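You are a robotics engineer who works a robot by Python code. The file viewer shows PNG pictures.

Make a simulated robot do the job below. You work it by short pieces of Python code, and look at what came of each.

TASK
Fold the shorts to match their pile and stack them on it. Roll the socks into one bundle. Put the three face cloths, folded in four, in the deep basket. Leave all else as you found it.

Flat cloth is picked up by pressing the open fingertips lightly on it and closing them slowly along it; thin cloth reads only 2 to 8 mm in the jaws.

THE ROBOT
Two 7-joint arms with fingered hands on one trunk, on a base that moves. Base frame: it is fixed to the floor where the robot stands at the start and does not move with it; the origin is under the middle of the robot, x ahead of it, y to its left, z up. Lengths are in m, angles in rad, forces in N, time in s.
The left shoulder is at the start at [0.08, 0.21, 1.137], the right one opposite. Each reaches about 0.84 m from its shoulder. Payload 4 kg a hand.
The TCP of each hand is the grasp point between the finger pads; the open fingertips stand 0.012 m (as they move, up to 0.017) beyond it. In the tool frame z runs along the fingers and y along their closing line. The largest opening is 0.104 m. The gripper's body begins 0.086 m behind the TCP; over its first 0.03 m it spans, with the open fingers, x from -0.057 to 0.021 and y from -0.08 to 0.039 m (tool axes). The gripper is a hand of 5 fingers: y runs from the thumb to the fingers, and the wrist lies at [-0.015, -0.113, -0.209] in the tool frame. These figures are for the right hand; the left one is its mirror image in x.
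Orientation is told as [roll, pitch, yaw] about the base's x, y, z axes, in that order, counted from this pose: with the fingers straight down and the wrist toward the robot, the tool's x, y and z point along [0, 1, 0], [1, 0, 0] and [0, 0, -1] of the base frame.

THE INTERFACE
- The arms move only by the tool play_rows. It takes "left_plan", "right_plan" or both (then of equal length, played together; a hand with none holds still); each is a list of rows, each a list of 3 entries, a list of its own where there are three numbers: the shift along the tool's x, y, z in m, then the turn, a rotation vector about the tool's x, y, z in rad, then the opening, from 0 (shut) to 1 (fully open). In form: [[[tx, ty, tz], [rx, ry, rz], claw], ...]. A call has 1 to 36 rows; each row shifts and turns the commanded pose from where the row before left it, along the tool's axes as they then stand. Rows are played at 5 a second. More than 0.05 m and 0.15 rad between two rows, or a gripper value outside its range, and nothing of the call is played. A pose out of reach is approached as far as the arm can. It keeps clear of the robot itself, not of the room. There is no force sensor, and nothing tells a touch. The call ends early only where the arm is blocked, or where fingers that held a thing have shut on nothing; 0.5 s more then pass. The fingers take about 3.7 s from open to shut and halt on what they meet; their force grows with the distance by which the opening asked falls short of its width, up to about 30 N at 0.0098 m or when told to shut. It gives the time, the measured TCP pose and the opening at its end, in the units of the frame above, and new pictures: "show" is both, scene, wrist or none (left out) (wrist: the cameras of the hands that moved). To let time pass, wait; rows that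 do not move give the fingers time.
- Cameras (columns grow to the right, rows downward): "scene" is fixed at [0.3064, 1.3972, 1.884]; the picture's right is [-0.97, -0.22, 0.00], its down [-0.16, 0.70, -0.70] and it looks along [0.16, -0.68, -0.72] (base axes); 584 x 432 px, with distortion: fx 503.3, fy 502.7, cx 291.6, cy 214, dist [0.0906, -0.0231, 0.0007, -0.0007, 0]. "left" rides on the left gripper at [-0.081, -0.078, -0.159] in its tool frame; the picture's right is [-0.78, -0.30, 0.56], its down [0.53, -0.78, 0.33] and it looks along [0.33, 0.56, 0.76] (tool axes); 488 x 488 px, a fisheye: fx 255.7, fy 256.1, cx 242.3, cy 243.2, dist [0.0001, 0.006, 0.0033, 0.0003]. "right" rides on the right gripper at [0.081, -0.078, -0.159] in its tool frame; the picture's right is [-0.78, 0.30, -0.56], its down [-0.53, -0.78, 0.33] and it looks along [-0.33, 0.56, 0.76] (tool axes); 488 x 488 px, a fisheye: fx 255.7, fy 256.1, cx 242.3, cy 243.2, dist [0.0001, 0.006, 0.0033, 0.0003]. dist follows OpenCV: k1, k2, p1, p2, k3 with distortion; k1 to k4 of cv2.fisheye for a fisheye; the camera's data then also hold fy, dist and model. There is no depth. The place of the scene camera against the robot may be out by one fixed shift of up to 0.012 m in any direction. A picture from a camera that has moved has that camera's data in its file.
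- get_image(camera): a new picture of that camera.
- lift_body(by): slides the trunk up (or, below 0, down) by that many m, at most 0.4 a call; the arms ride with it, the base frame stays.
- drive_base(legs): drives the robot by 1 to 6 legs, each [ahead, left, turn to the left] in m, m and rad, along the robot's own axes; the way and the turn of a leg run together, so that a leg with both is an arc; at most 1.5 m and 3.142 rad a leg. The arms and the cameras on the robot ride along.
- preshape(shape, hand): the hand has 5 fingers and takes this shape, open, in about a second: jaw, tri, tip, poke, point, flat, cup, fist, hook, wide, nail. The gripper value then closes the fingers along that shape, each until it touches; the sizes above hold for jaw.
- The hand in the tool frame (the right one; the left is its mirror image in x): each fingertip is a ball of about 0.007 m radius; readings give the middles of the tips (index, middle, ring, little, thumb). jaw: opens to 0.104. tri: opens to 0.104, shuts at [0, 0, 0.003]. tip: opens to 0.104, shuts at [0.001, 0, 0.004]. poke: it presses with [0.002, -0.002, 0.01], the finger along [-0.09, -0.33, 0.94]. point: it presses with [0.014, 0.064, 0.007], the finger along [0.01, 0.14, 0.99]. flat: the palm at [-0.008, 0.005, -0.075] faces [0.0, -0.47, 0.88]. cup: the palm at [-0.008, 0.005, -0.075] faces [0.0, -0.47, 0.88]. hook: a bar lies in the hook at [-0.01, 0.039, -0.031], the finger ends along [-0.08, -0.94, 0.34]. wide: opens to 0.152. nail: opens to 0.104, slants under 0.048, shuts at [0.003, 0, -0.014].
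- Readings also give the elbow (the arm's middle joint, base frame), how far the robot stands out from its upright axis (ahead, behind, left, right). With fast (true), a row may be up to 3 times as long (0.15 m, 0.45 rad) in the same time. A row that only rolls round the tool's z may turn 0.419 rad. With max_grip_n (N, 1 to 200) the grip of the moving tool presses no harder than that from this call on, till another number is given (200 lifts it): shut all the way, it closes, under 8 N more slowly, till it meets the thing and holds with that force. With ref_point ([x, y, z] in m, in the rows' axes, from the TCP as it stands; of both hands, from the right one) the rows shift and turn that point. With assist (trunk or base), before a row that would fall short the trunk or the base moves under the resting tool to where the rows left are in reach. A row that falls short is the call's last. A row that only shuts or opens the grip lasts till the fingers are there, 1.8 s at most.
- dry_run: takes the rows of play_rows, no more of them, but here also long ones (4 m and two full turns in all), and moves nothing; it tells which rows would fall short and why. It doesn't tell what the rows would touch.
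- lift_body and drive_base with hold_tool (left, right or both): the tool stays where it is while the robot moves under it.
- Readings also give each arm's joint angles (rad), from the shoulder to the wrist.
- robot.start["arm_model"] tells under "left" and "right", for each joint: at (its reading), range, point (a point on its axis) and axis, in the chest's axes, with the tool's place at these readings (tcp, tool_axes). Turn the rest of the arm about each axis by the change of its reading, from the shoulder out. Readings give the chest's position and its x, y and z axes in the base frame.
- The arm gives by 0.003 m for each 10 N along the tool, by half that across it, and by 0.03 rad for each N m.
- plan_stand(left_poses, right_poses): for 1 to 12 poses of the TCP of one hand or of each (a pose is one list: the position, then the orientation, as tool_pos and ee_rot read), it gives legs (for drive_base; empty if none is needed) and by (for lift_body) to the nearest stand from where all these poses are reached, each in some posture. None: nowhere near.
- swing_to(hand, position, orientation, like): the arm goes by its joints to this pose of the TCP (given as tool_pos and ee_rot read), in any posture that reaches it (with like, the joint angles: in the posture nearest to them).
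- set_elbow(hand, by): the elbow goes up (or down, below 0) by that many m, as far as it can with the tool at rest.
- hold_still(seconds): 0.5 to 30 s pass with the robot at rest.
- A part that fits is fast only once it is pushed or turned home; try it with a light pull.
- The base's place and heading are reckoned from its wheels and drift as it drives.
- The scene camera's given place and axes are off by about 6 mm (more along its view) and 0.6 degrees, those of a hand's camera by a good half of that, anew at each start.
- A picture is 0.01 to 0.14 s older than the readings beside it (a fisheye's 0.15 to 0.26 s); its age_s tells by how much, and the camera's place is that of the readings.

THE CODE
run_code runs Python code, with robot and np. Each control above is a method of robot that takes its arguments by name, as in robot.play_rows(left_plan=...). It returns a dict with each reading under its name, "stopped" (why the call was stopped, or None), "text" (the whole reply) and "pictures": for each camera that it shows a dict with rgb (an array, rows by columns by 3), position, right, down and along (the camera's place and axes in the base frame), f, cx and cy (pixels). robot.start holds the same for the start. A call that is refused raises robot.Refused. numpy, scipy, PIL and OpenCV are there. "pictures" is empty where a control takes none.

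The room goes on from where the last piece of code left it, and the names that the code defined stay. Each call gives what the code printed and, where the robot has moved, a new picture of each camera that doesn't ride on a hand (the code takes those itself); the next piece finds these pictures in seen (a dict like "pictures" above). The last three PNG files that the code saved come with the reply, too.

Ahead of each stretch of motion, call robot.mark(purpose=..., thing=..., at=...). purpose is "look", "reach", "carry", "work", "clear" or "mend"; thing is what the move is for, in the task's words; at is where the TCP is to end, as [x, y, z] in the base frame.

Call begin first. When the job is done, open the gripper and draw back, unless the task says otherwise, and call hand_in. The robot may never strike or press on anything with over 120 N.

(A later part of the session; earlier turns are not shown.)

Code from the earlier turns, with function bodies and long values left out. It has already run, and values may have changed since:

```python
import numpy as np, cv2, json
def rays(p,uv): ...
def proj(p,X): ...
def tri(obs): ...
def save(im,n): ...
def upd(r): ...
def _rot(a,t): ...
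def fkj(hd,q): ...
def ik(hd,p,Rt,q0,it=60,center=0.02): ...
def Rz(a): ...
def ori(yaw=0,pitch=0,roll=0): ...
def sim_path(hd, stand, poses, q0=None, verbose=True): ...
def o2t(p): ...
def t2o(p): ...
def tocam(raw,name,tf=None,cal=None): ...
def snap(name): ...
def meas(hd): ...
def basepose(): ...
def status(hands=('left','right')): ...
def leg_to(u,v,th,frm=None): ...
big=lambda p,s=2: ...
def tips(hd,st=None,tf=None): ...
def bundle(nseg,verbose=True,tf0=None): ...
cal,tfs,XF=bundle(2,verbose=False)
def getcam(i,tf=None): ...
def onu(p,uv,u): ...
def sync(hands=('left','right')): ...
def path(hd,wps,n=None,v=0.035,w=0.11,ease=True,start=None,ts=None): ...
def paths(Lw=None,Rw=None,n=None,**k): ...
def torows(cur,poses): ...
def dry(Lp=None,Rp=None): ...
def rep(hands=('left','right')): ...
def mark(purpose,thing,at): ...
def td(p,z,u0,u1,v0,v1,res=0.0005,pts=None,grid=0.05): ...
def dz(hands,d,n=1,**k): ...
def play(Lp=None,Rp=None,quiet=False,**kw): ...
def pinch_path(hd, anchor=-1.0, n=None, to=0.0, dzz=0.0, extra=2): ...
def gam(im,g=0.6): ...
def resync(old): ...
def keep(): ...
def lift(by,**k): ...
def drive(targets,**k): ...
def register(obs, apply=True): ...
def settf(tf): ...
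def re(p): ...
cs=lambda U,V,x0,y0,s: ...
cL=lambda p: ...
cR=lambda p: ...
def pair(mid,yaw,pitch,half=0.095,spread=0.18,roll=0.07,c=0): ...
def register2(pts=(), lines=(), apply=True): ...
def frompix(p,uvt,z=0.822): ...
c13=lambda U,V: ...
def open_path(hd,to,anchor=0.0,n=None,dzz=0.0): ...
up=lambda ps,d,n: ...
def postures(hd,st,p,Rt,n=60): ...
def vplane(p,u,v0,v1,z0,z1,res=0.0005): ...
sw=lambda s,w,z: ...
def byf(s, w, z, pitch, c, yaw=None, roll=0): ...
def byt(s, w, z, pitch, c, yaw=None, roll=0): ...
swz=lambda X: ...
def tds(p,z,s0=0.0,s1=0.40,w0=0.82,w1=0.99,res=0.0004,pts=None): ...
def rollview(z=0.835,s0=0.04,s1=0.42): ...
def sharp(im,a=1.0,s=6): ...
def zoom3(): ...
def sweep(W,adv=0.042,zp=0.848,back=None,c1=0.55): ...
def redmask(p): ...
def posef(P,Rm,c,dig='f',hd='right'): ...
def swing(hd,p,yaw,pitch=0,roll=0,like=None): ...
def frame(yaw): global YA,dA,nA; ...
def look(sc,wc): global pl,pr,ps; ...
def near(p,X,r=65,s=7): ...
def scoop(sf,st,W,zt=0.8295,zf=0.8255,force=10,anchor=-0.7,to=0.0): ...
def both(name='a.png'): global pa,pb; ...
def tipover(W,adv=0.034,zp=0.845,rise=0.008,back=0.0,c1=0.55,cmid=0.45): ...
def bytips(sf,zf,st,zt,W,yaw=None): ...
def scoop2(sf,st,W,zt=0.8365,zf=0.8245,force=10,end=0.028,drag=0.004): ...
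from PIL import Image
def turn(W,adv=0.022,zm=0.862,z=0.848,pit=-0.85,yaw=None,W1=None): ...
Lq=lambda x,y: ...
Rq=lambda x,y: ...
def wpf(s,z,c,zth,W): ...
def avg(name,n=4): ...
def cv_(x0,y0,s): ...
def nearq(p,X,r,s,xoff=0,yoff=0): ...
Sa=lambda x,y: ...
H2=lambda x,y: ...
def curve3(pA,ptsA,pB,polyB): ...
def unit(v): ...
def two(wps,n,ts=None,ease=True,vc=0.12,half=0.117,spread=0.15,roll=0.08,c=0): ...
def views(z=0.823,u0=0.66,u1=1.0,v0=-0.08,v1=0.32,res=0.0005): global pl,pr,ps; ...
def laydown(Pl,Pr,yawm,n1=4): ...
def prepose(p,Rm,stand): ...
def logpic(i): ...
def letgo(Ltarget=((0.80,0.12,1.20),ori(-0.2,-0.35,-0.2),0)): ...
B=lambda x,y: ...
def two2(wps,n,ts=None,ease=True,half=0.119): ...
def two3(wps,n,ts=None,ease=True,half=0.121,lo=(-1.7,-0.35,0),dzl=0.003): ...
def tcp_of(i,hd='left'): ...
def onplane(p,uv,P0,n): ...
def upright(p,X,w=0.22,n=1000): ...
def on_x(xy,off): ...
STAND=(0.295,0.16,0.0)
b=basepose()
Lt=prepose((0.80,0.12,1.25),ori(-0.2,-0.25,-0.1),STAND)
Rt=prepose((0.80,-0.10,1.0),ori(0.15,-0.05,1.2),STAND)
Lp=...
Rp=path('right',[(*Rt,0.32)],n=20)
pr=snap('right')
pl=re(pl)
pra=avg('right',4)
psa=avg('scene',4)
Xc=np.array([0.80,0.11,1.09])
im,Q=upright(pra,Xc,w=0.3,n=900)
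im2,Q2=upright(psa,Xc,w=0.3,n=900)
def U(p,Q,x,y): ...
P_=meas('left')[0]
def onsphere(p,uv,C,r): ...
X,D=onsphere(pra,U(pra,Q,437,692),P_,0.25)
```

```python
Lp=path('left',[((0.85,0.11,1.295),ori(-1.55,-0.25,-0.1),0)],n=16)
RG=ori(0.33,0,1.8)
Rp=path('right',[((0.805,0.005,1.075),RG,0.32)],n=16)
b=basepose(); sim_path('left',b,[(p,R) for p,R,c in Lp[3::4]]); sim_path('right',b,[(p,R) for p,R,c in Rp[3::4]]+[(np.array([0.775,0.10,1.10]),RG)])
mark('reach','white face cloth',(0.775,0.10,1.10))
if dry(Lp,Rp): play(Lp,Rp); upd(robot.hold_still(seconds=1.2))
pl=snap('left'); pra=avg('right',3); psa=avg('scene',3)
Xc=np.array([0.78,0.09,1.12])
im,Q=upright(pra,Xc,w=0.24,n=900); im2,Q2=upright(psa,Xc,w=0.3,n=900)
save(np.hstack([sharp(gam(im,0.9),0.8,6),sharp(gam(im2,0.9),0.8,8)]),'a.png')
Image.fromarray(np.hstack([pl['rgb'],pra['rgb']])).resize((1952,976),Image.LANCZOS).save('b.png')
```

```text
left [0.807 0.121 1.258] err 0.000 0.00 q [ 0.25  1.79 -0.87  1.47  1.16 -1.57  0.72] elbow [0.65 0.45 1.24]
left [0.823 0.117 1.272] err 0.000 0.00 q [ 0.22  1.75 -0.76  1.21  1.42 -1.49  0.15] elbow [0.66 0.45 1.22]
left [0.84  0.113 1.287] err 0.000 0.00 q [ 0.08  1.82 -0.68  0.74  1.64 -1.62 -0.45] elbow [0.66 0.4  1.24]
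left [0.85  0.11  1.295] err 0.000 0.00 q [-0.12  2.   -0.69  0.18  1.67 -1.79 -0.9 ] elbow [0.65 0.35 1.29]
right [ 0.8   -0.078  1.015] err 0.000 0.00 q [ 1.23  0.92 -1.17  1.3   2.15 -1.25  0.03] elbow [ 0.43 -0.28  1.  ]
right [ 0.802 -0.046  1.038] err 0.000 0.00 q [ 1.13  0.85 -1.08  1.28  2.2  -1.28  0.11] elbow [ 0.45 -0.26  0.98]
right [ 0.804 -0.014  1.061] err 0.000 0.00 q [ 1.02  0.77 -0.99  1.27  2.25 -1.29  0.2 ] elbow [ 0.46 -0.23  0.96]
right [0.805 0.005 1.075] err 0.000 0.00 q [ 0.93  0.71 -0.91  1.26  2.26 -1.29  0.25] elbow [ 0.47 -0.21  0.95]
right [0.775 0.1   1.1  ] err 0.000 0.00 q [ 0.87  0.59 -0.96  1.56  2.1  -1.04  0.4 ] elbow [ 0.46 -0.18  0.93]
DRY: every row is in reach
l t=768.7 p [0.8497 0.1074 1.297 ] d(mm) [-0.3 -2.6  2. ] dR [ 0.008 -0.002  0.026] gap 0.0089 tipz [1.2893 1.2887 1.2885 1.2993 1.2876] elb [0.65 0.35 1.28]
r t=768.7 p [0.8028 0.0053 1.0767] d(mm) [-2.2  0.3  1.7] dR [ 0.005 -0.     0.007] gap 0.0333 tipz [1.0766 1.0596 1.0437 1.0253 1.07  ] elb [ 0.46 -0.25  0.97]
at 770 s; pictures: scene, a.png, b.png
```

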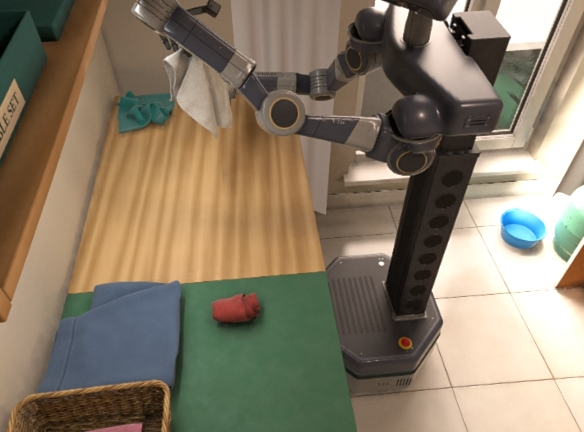

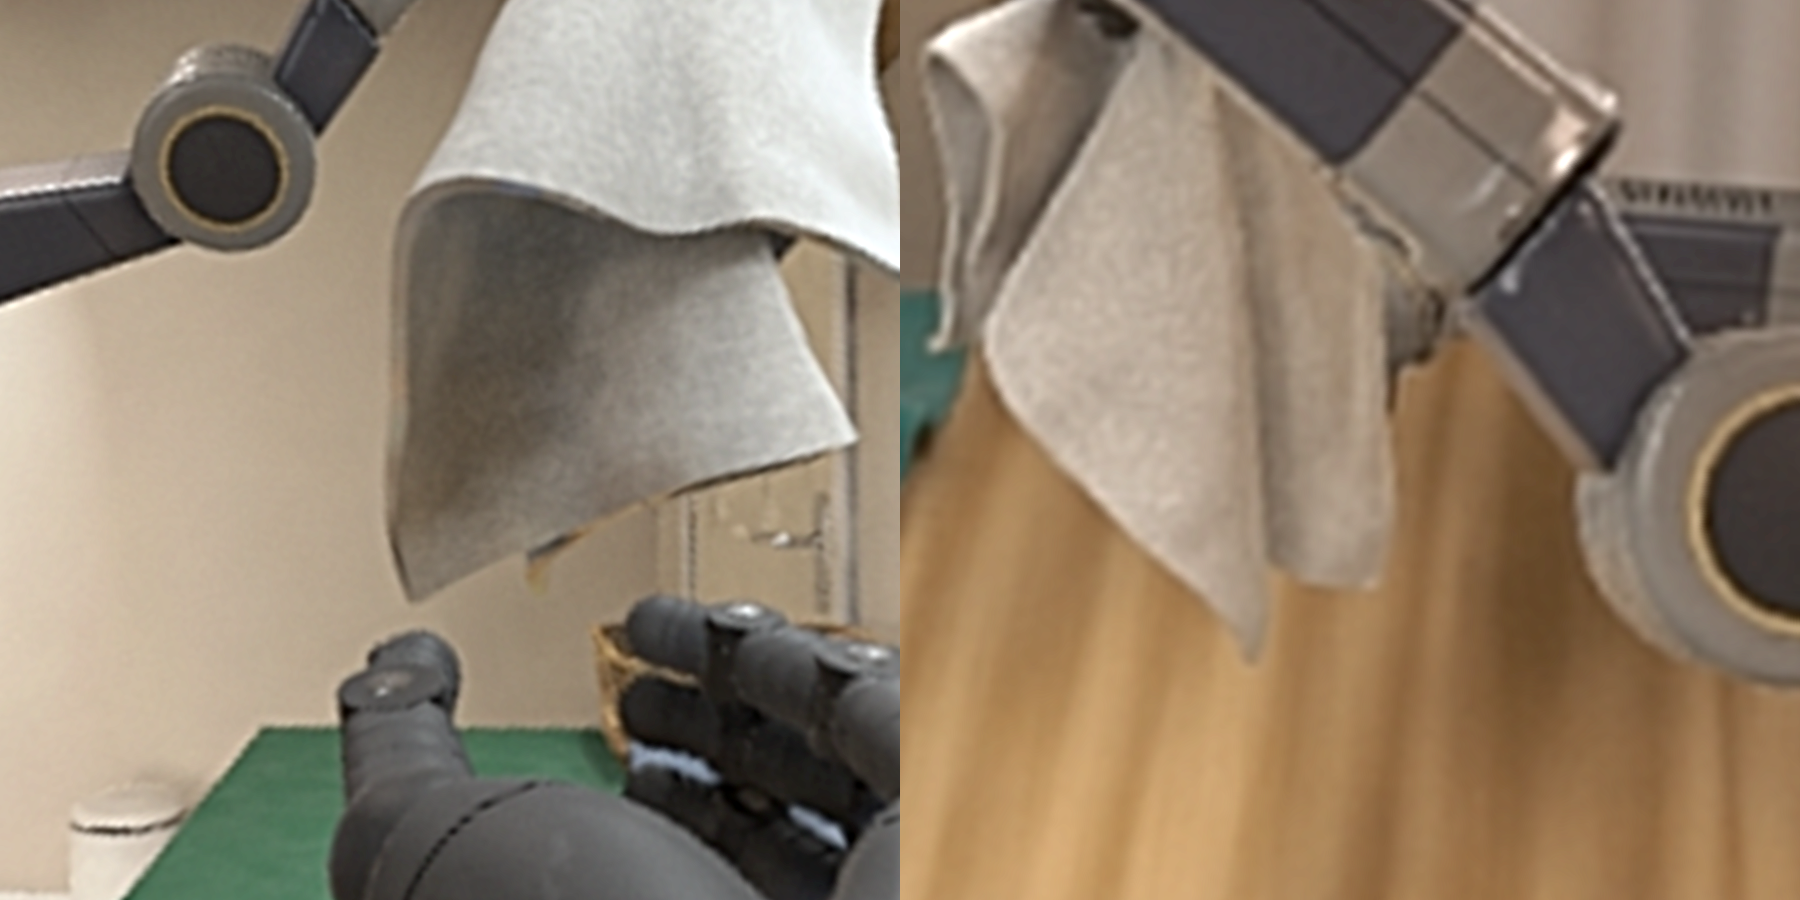

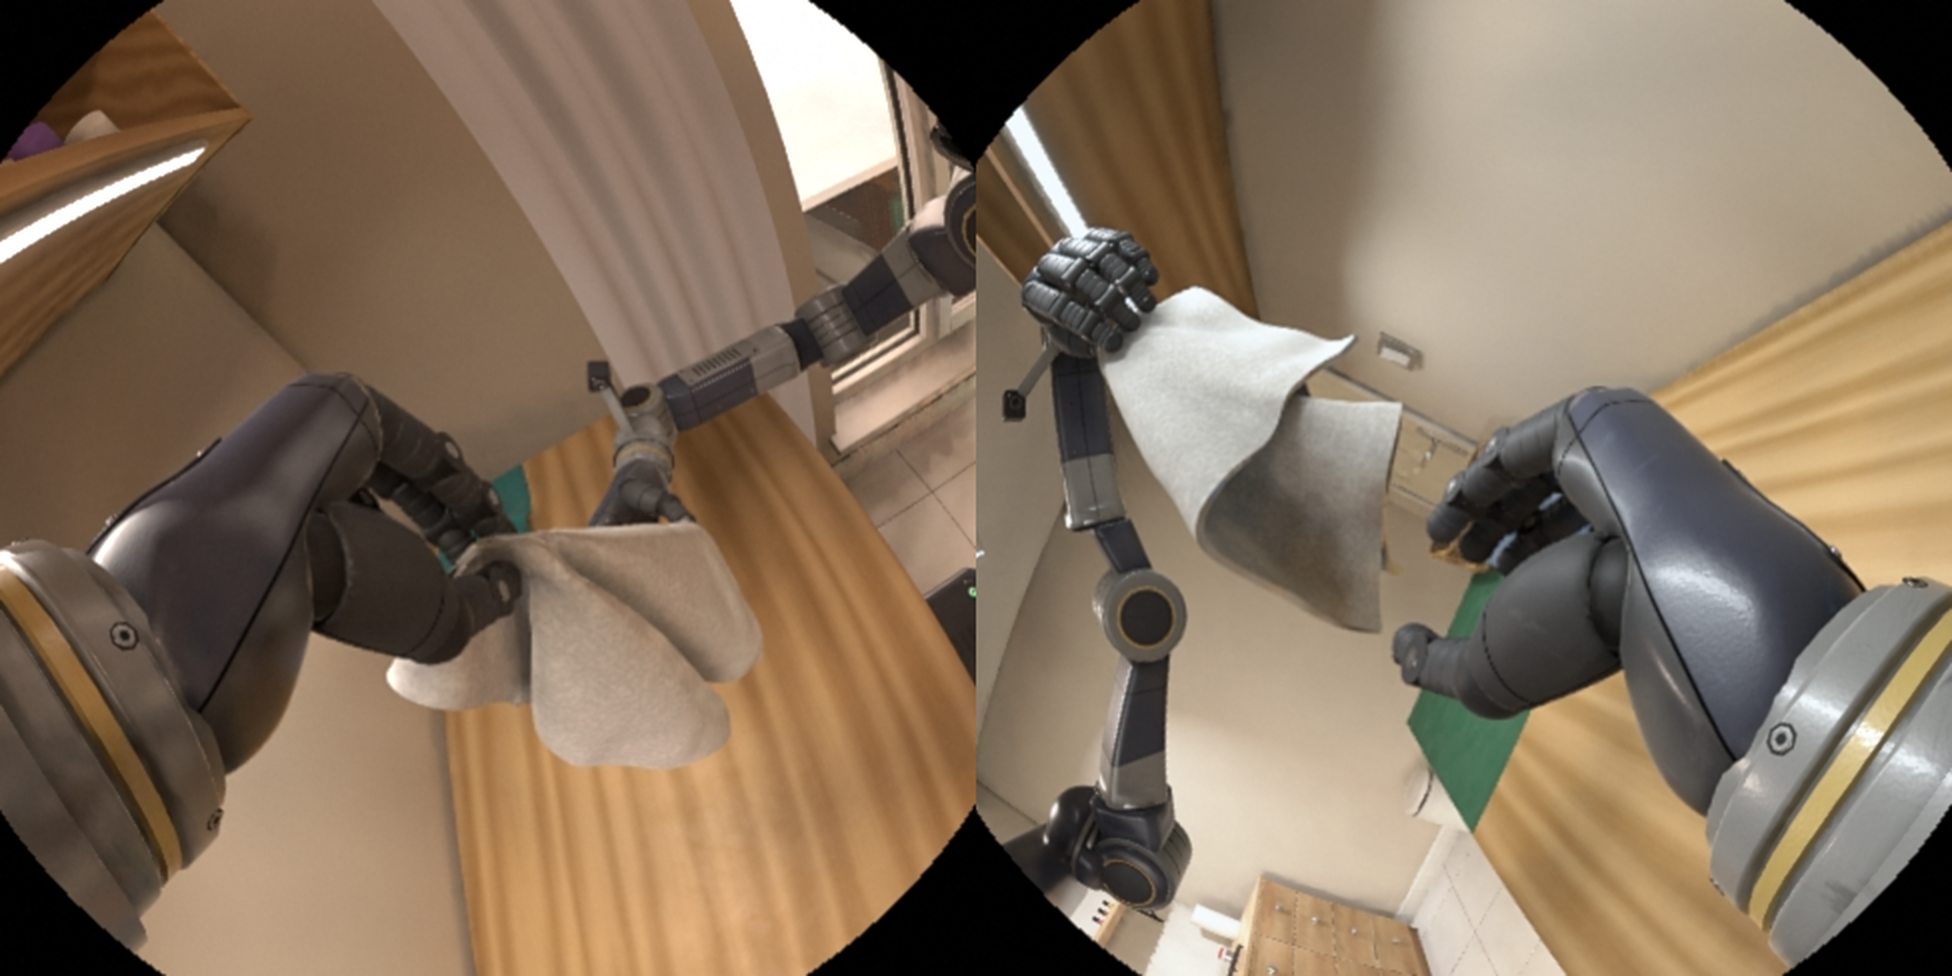

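```python
print('F',tri([(pra,U(pra,Q,415,602)),(psa,U(psa,Q2,478,586))]))
print('N',tri([(pra,U(pra,Q,538,592)),(psa,U(psa,Q2,352,662))]))
print('valley edge'); ve=curve3(psa,[U(psa,Q2,x,y) for x,y in[(455,586),(430,587),(400,582),(375,570)]],pra,[U(pra,Q,x,y) for x,y in[(415,602),(470,575),(530,551),(600,521),(680,492),(857,440)]])
print('side edge'); se=curve3(pra,[U(pra,Q,x,y) for x,y in[(400,565),(390,520),(389,450),(394,350),(400,230)]],psa,[U(psa,Q2,x,y) for x,y in[(478,586),(489,550),(494,490),(490,400),(486,270),(440,180)]])
print('side edge via left'); se2=curve3(pra,[U(pra,Q,x,y) for x,y in[(415,602),(400,565),(390,520),(389,450),(394,350),(400,230)]],pl,[H2(x,y) for x,y in[(720,683),(745,675),(758,655),(762,635),(745,600),(697,528)]])
print('valley via left'); ve2=curve3(pl,[H2(x,y) for x,y in[(758,655),(745,675),(725,683)]],pra,[U(pra,Q,x,y) for x,y in[(390,520),(415,602),(470,575),(530,551),(600,521),(680,492),(857,440)]])
print(tips('right'))
```

```text
F (array([0.7697, 0.1076, 1.0771]), [0.0002, 0.0002])
N (array([0.8084, 0.1491, 1.075 ]), [0.0015, 0.0015])
valley edge
[0.7775 0.1126 1.0805] 0.0002 14
[0.7854 0.1179 1.0837] 0.0003 27
[0.7953 0.1207 1.0874] 0.0001 43
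[0.8039 0.1192 1.0911] 0.0003 57
side edge
[0.7663 0.0947 1.0889] 0.0 24
[ 0.7766 -0.0567  1.1096] 0.0 161
[0.7692 0.0268 1.1192] 0.0 111
[0.7694 0.0367 1.1408] 0.0 129
[0.769  0.0606 1.1721] 0.0003 149
side edge via left
[0.7697 0.1072 1.0771] 0.0002 51
[0.7655 0.1038 1.0879] 0.0001 63
[0.7709 0.0098 1.1059] 0.0 195
[0.7647 0.0789 1.1199] 0.0 117
[0.7651 0.0952 1.1473] 0.0011 111
[0.7663 0.1111 1.1836] 0.0027 111
valley via left
[0.7698 0.1073 1.0772] 0.0 32
[0.7836 0.1182 1.0828] 0.0001 52
[0.7982 0.1191 1.0888] 0.0002 72
[[ 0.8244  0.0154  1.0836]
 [ 0.8229  0.0193  1.0666]
 [ 0.8233  0.0196  1.0507]
 [ 0.8287  0.0124  1.0323]
 [ 0.7786 -0.0003  1.077 ]]
at 770 s; pictures: none, as the robot has not moved
```

```python
RG=ori(-0.12,0,1.8)
Rp=path('right',[((0.776,0.05,1.089),ori(0.0,0,1.8),0.32),((0.771,0.08,1.097),RG,0.32),((0.772,0.104,1.101),RG,0.30)],n=11)
sim_path('right',b,[(p,R) for p,R,c in Rp[2::4]])
mark('reach','white face cloth',(0.772,0.104,1.101))
if dry(None,Rp):
    play(None,Rp+[(Rp[-1][0],RG,c) for c in (0.25,0.2,0.15,0.1,0.05,0,0,0,0)],max_grip_n=12)
pl=snap('left'); pra=snap('right'); psa=snap('scene')
Xc=np.array([0.78,0.10,1.12])
im,Q=upright(pra,Xc,w=0.2,n=900); im2,Q2=upright(psa,Xc,w=0.3,n=900)
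save(np.hstack([sharp(gam(im,0.9),0.8,6),sharp(gam(im2,0.9),0.8,8)]),'a.png')
```

```text
right [0.792 0.015 1.079] err 0.000 0.00 q [ 1.12  0.68 -1.12  1.46  2.29 -1.08  0.25] elbow [ 0.43 -0.22  0.94]
right [0.775 0.055 1.09 ] err 0.000 0.00 q [ 1.32  0.44 -1.28  1.81  1.93 -0.78  0.44] elbow [ 0.38 -0.18  0.91]
right [0.772 0.104 1.101] err 0.000 0.00 q [ 1.29  0.36 -1.4   1.95  1.62 -0.56  0.63] elbow [ 0.38 -0.16  0.9 ]
DRY: every row is in reach
r t=775.8 p [0.7692 0.1043 1.1037] d(mm) [-2.8  0.3  2.7] dR [0.005 0.001 0.006] gap 0.0069 tipz [1.1038 1.0864 1.0705 1.0534 1.0965] elb [ 0.39 -0.22  0.94]
at 776 s; pictures: scene, a.png
```

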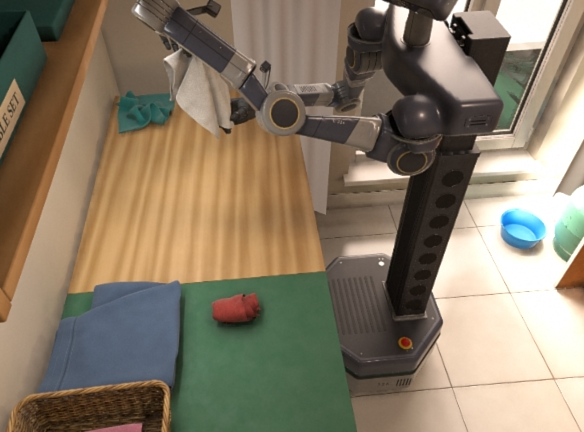

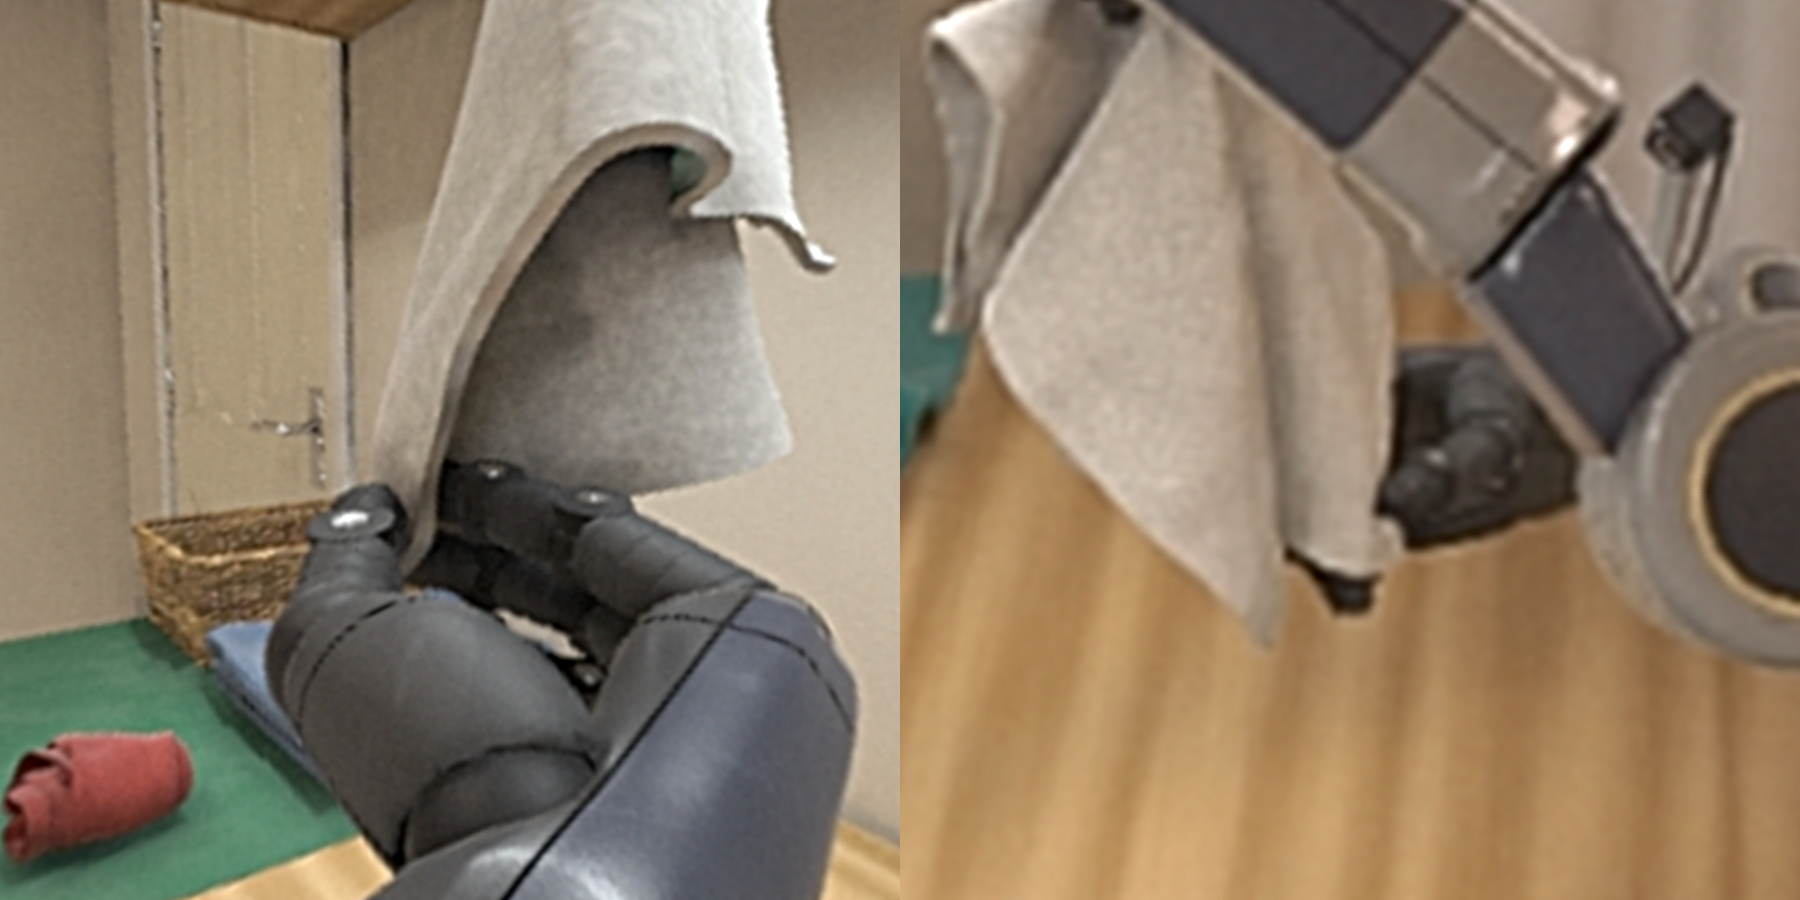

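```python
Lp=path('left',[((0.83,0.16,1.23),ori(-1.0,-0.25,-0.2),0),((0.815,0.18,1.15),ori(-0.5,-0.25,-0.4),0)],n=16)
Rp=path('right',[((0.785,0.06,1.13),ori(0.0,-0.15,1.15),0),((0.80,0.035,1.185),ori(0.12,-0.3,0.45),0)],n=16)
pL,RL,_=Lp[-1]; pR,RRr,_=Rp[-1]
Lp+=[(pL+[0,0,-0.002*i],RL,0.055*i) for i in range(1,8)]; Rp+=[(pR+[0,0,0.001*i],RRr,0) for i in range(1,8)]
Lp+=path('left',[((0.80,0.22,1.15),ori(-0.35,-0.22,-0.65),0.42),((0.79,0.27,1.02),ori(-0.15,-0.05,-1.2),0.36)],n=12,start=Lp[-1],ts=[0.35,1])
Rp+=path('right',[((0.80,0.03,1.20),ori(0.2,-0.35,0.2),0)],n=12,start=Rp[-1])
mark('reach','white face cloth',(0.79,0.27,1.02))
if dry(Lp,Rp): play(Lp,Rp); upd(robot.hold_still(seconds=1.5))
pla=avg('left',2); pr=snap('right'); psa=avg('scene',3)
Xc=np.array([0.80,0.07,1.0])
im,Q=upright(pla,Xc,w=0.4,n=900); im2,Q2=upright(psa,Xc,w=0.4,n=900)
save(np.hstack([sharp(gam(im,0.9),0.8,6),sharp(gam(im2,0.9),0.8,8)]),'a.png')
Image.fromarray(np.hstack([pla['rgb'],pr['rgb']])).resize((1952,976),Image.LANCZOS).save('b.png')
```

```text
DRY: every row is in reach
l t=784.7 p [0.787  0.2684 1.0229] d(mm) [-3.  -1.6  2.9] dR [ 0.008 -0.003  0.023] gap 0.0389 tipz [1.0215 1.0058 0.9919 0.9834 1.0127] elb [0.45 0.46 0.91]
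r t=784.7 p [0.7977 0.0301 1.2024] d(mm) [-2.3  0.1  2.4] dR [ 0.003 -0.004  0.003] gap 0.005 tipz [1.196  1.1939 1.192  1.2005 1.1932] elb [ 0.53 -0.31  1.22]
at 787 s; pictures: scene, a.png, b.png
```

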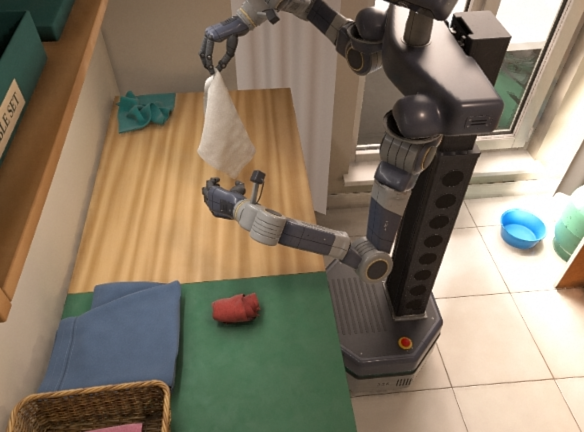

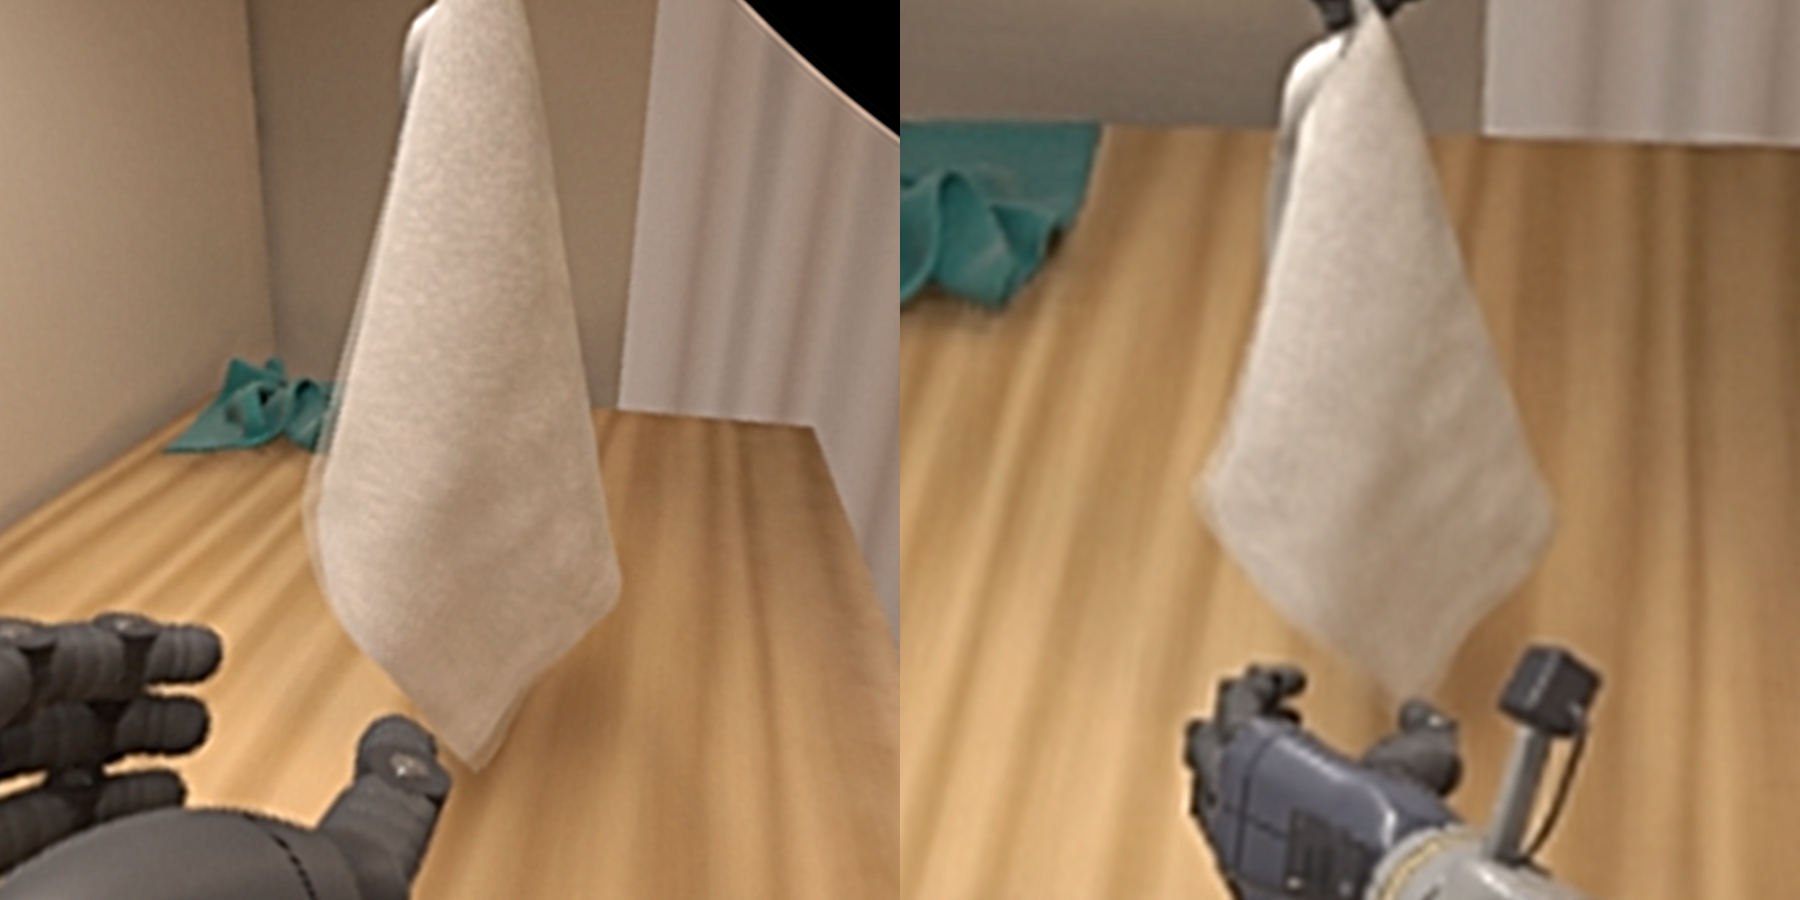

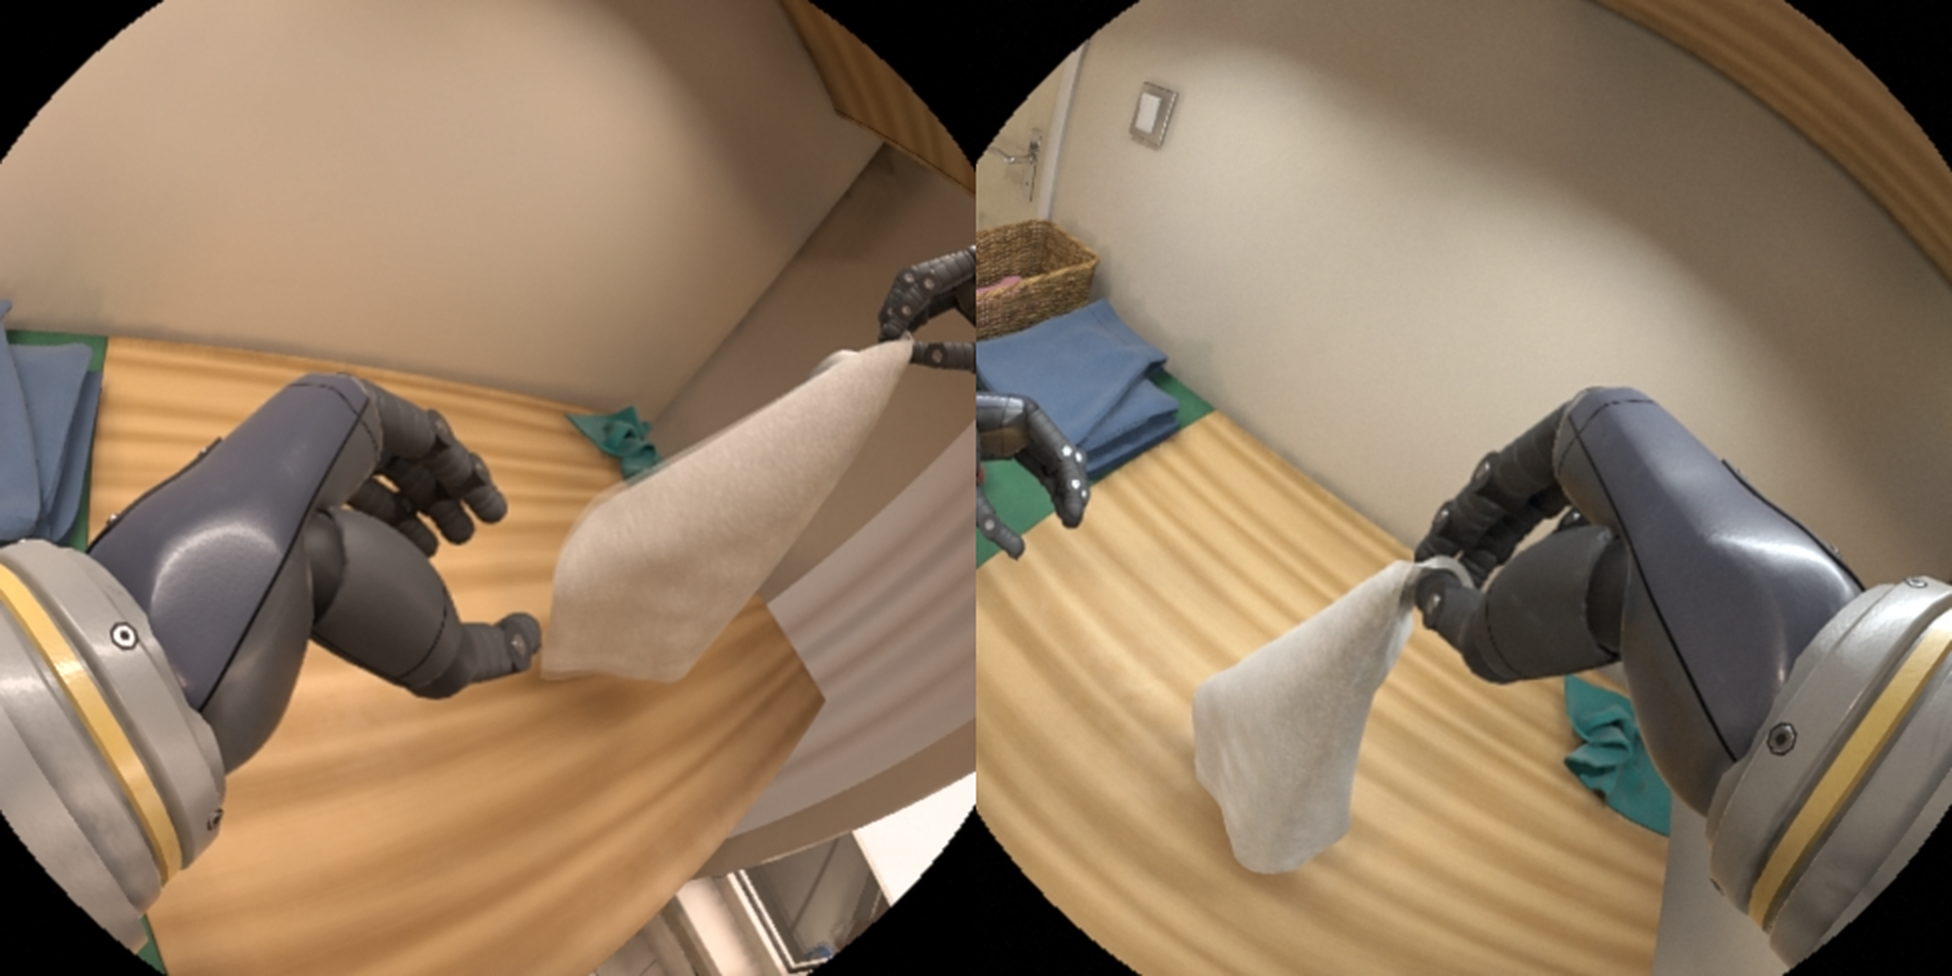

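```python
upd(robot.hold_still(seconds=1.0))
pr=avg('right',2); save(near(pr,np.array([0.79,0.03,1.05]),r=100,s=5),'a.png')
P_=meas('right')[0]
for xy in [(1350,835),(1270,872),(1195,690)]:
    X,D=onsphere(pr,H2(xy[0]-976,xy[1]),P_,0.27); i=np.argmin(abs(D-0.27)); print(xy,(X[i]-P_).round(3))
b=basepose()
sim_path('right',b,[(np.array([0.80,0.03,1.20]),ori(y,p,r)) for y,p,r in[(0.5,-0.3,0.15),(0.9,-0.2,0.1),(1.3,-0.05,0.1),(1.7,0.15,0.1),(2.1,0.35,0.1),(2.4,0.45,0.1),(2.7,0.55,0.1)]])
```

```text
(1350, 835) [-0.025 -0.066 -0.261]
(1270, 872) [-0.083 -0.028 -0.255]
(1195, 690) [ 0.001  0.091 -0.255]
right [0.8  0.03 1.2 ] err 0.000 0.00 q [ 0.93  1.66 -0.95  1.75  1.56 -1.23  0.41] elbow [ 0.54 -0.3   1.2 ]
right [0.8  0.03 1.2 ] err 0.000 0.00 q [ 0.8   1.64 -0.91  1.48  1.81 -1.42 -0.11] elbow [ 0.57 -0.28  1.19]
right [0.8  0.03 1.2 ] err 0.000 0.00 q [ 0.61  1.72 -0.93  1.13  1.96 -1.7  -0.53] elbow [ 0.61 -0.24  1.22]
right [0.8  0.03 1.2 ] err 0.000 0.00 q [ 0.39  1.85 -1.07  0.84  1.99 -1.97 -0.92] elbow [ 0.63 -0.18  1.26]
right [0.8  0.03 1.2 ] err 0.000 0.00 q [ 0.27  2.11 -1.65  0.74  2.33 -1.98 -1.41] elbow [ 0.61 -0.14  1.34]
right [0.8  0.03 1.2 ] err 0.005 0.02 q [ 0.27  2.13 -1.64  0.85  2.24 -1.98 -1.64] elbow [ 0.61 -0.14  1.35]
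right [0.8  0.03 1.2 ] err 0.007 0.02 q [ 0.3   2.13 -1.56  0.98  2.11 -1.98 -1.86] elbow [ 0.61 -0.15  1.35]
at 790 s; pictures: scene, a.png
```

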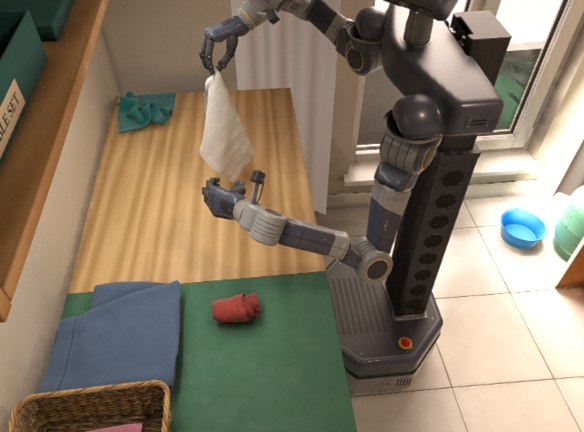

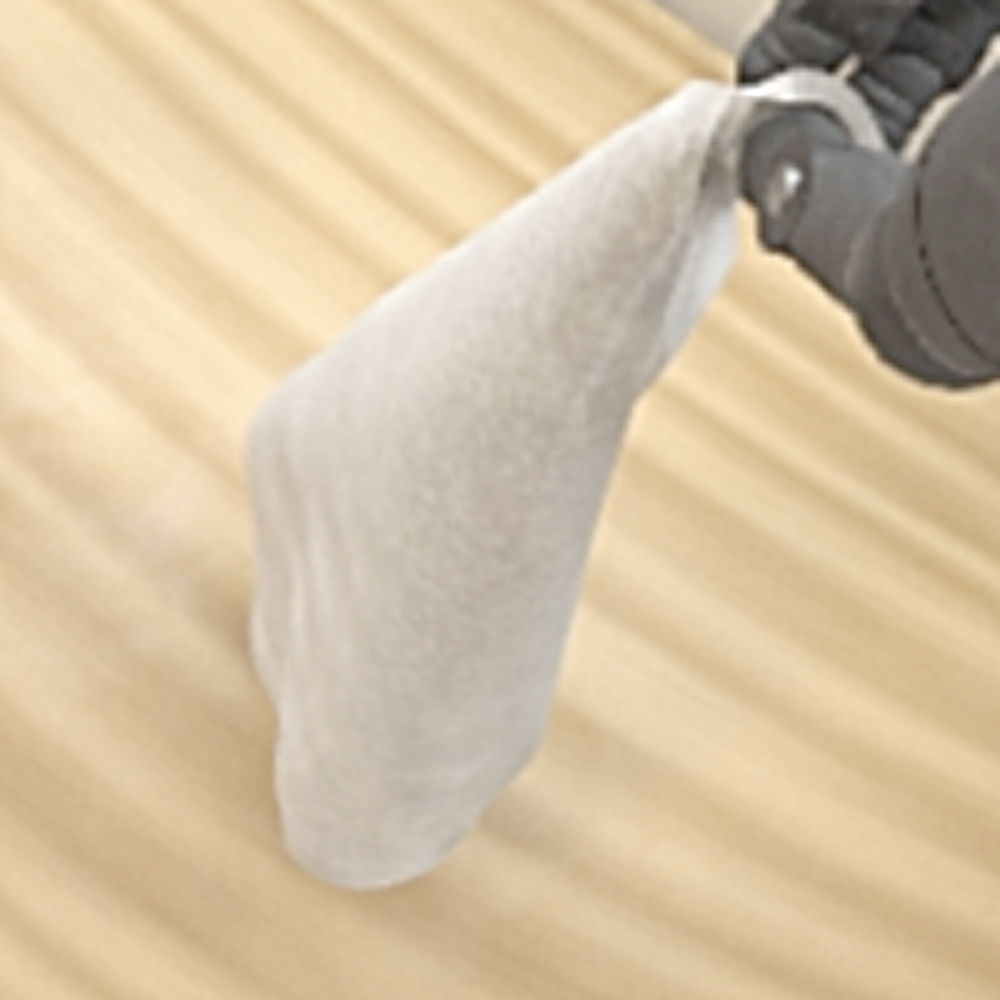

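```python
Rp=path('right',[((0.80,0.03,1.215),ori(1.0,-0.05,-0.1),0),((0.80,0.03,1.225),ori(1.85,0.32,-0.35),0)],n=20)
Lp=path('left',[((0.80,0.24,1.0),ori(-0.25,-0.05,-1.2),0.33)],n=20)
sim_path('right',b,[(p,R) for p,R,c in Rp[3::4]]); sim_path('left',b,[(p,R) for p,R,c in Lp[9::10]])
mark('reach','white face cloth',(0.80,0.24,1.0))
if dry(Lp,Rp): play(Lp,Rp); upd(robot.hold_still(seconds=2.0))
pla=snap('left'); pr=snap('right'); psa=snap('scene')
Xc=np.array([0.80,0.07,1.02])
im,Q=upright(pla,Xc,w=0.4,n=900); im2,Q2=upright(psa,Xc,w=0.4,n=900)
save(np.hstack([sharp(gam(im,0.9),0.8,6),sharp(gam(im2,0.9),0.8,8)]),'a.png')
Image.fromarray(np.hstack([pla['rgb'],pr['rgb']])).resize((1952,976),Image.LANCZOS).save('b.png')
```

```text
right [0.8   0.03  1.205] err 0.000 0.00 q [ 0.92  1.72 -0.96  1.78  1.48 -1.26  0.54] elbow [ 0.54 -0.3   1.22]
right [0.8   0.03  1.213] err 0.000 0.00 q [ 0.78  1.77 -0.93  1.52  1.71 -1.44 -0.02] elbow [ 0.57 -0.27  1.23]
right [0.8   0.03  1.219] err 0.000 0.00 q [ 0.66  1.81 -0.93  1.34  1.8  -1.62 -0.49] elbow [ 0.59 -0.25  1.24]
right [0.8   0.03  1.223] err 0.000 0.00 q [ 0.57  1.86 -0.94  1.24  1.84 -1.75 -0.92] elbow [ 0.61 -0.22  1.26]
right [0.8   0.03  1.225] err 0.000 0.00 q [ 0.54  1.89 -0.96  1.21  1.85 -1.81 -1.13] elbow [ 0.61 -0.22  1.27]
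left [0.795 0.255 1.01 ] err 0.000 0.00 q [ 0.75  0.52 -0.61  1.61  1.46 -1.31  0.3 ] elbow [0.46 0.47 0.92]
left [0.8  0.24 1.  ] err 0.000 0.00 q [ 0.71  0.54 -0.64  1.54  1.49 -1.3   0.25] elbow [0.47 0.47 0.92]
DRY: every row is in reach
l t=794.8 p [0.7972 0.239  1.0027] d(mm) [-2.8 -1.   2.7] dR [ 0.006 -0.     0.027] gap 0.0353 tipz [1.0015 0.9852 0.9718 0.9619 0.9929] elb [0.46 0.46 0.91]
r t=794.8 p [0.7974 0.0302 1.2275] d(mm) [-2.6  0.2  2.5] dR [ 0.001 -0.002  0.004] gap 0.0046 tipz [1.2122 1.2189 1.228  1.2433 1.22  ] elb [ 0.61 -0.22  1.26]
at 797 s; pictures: scene, a.png, b.png
```

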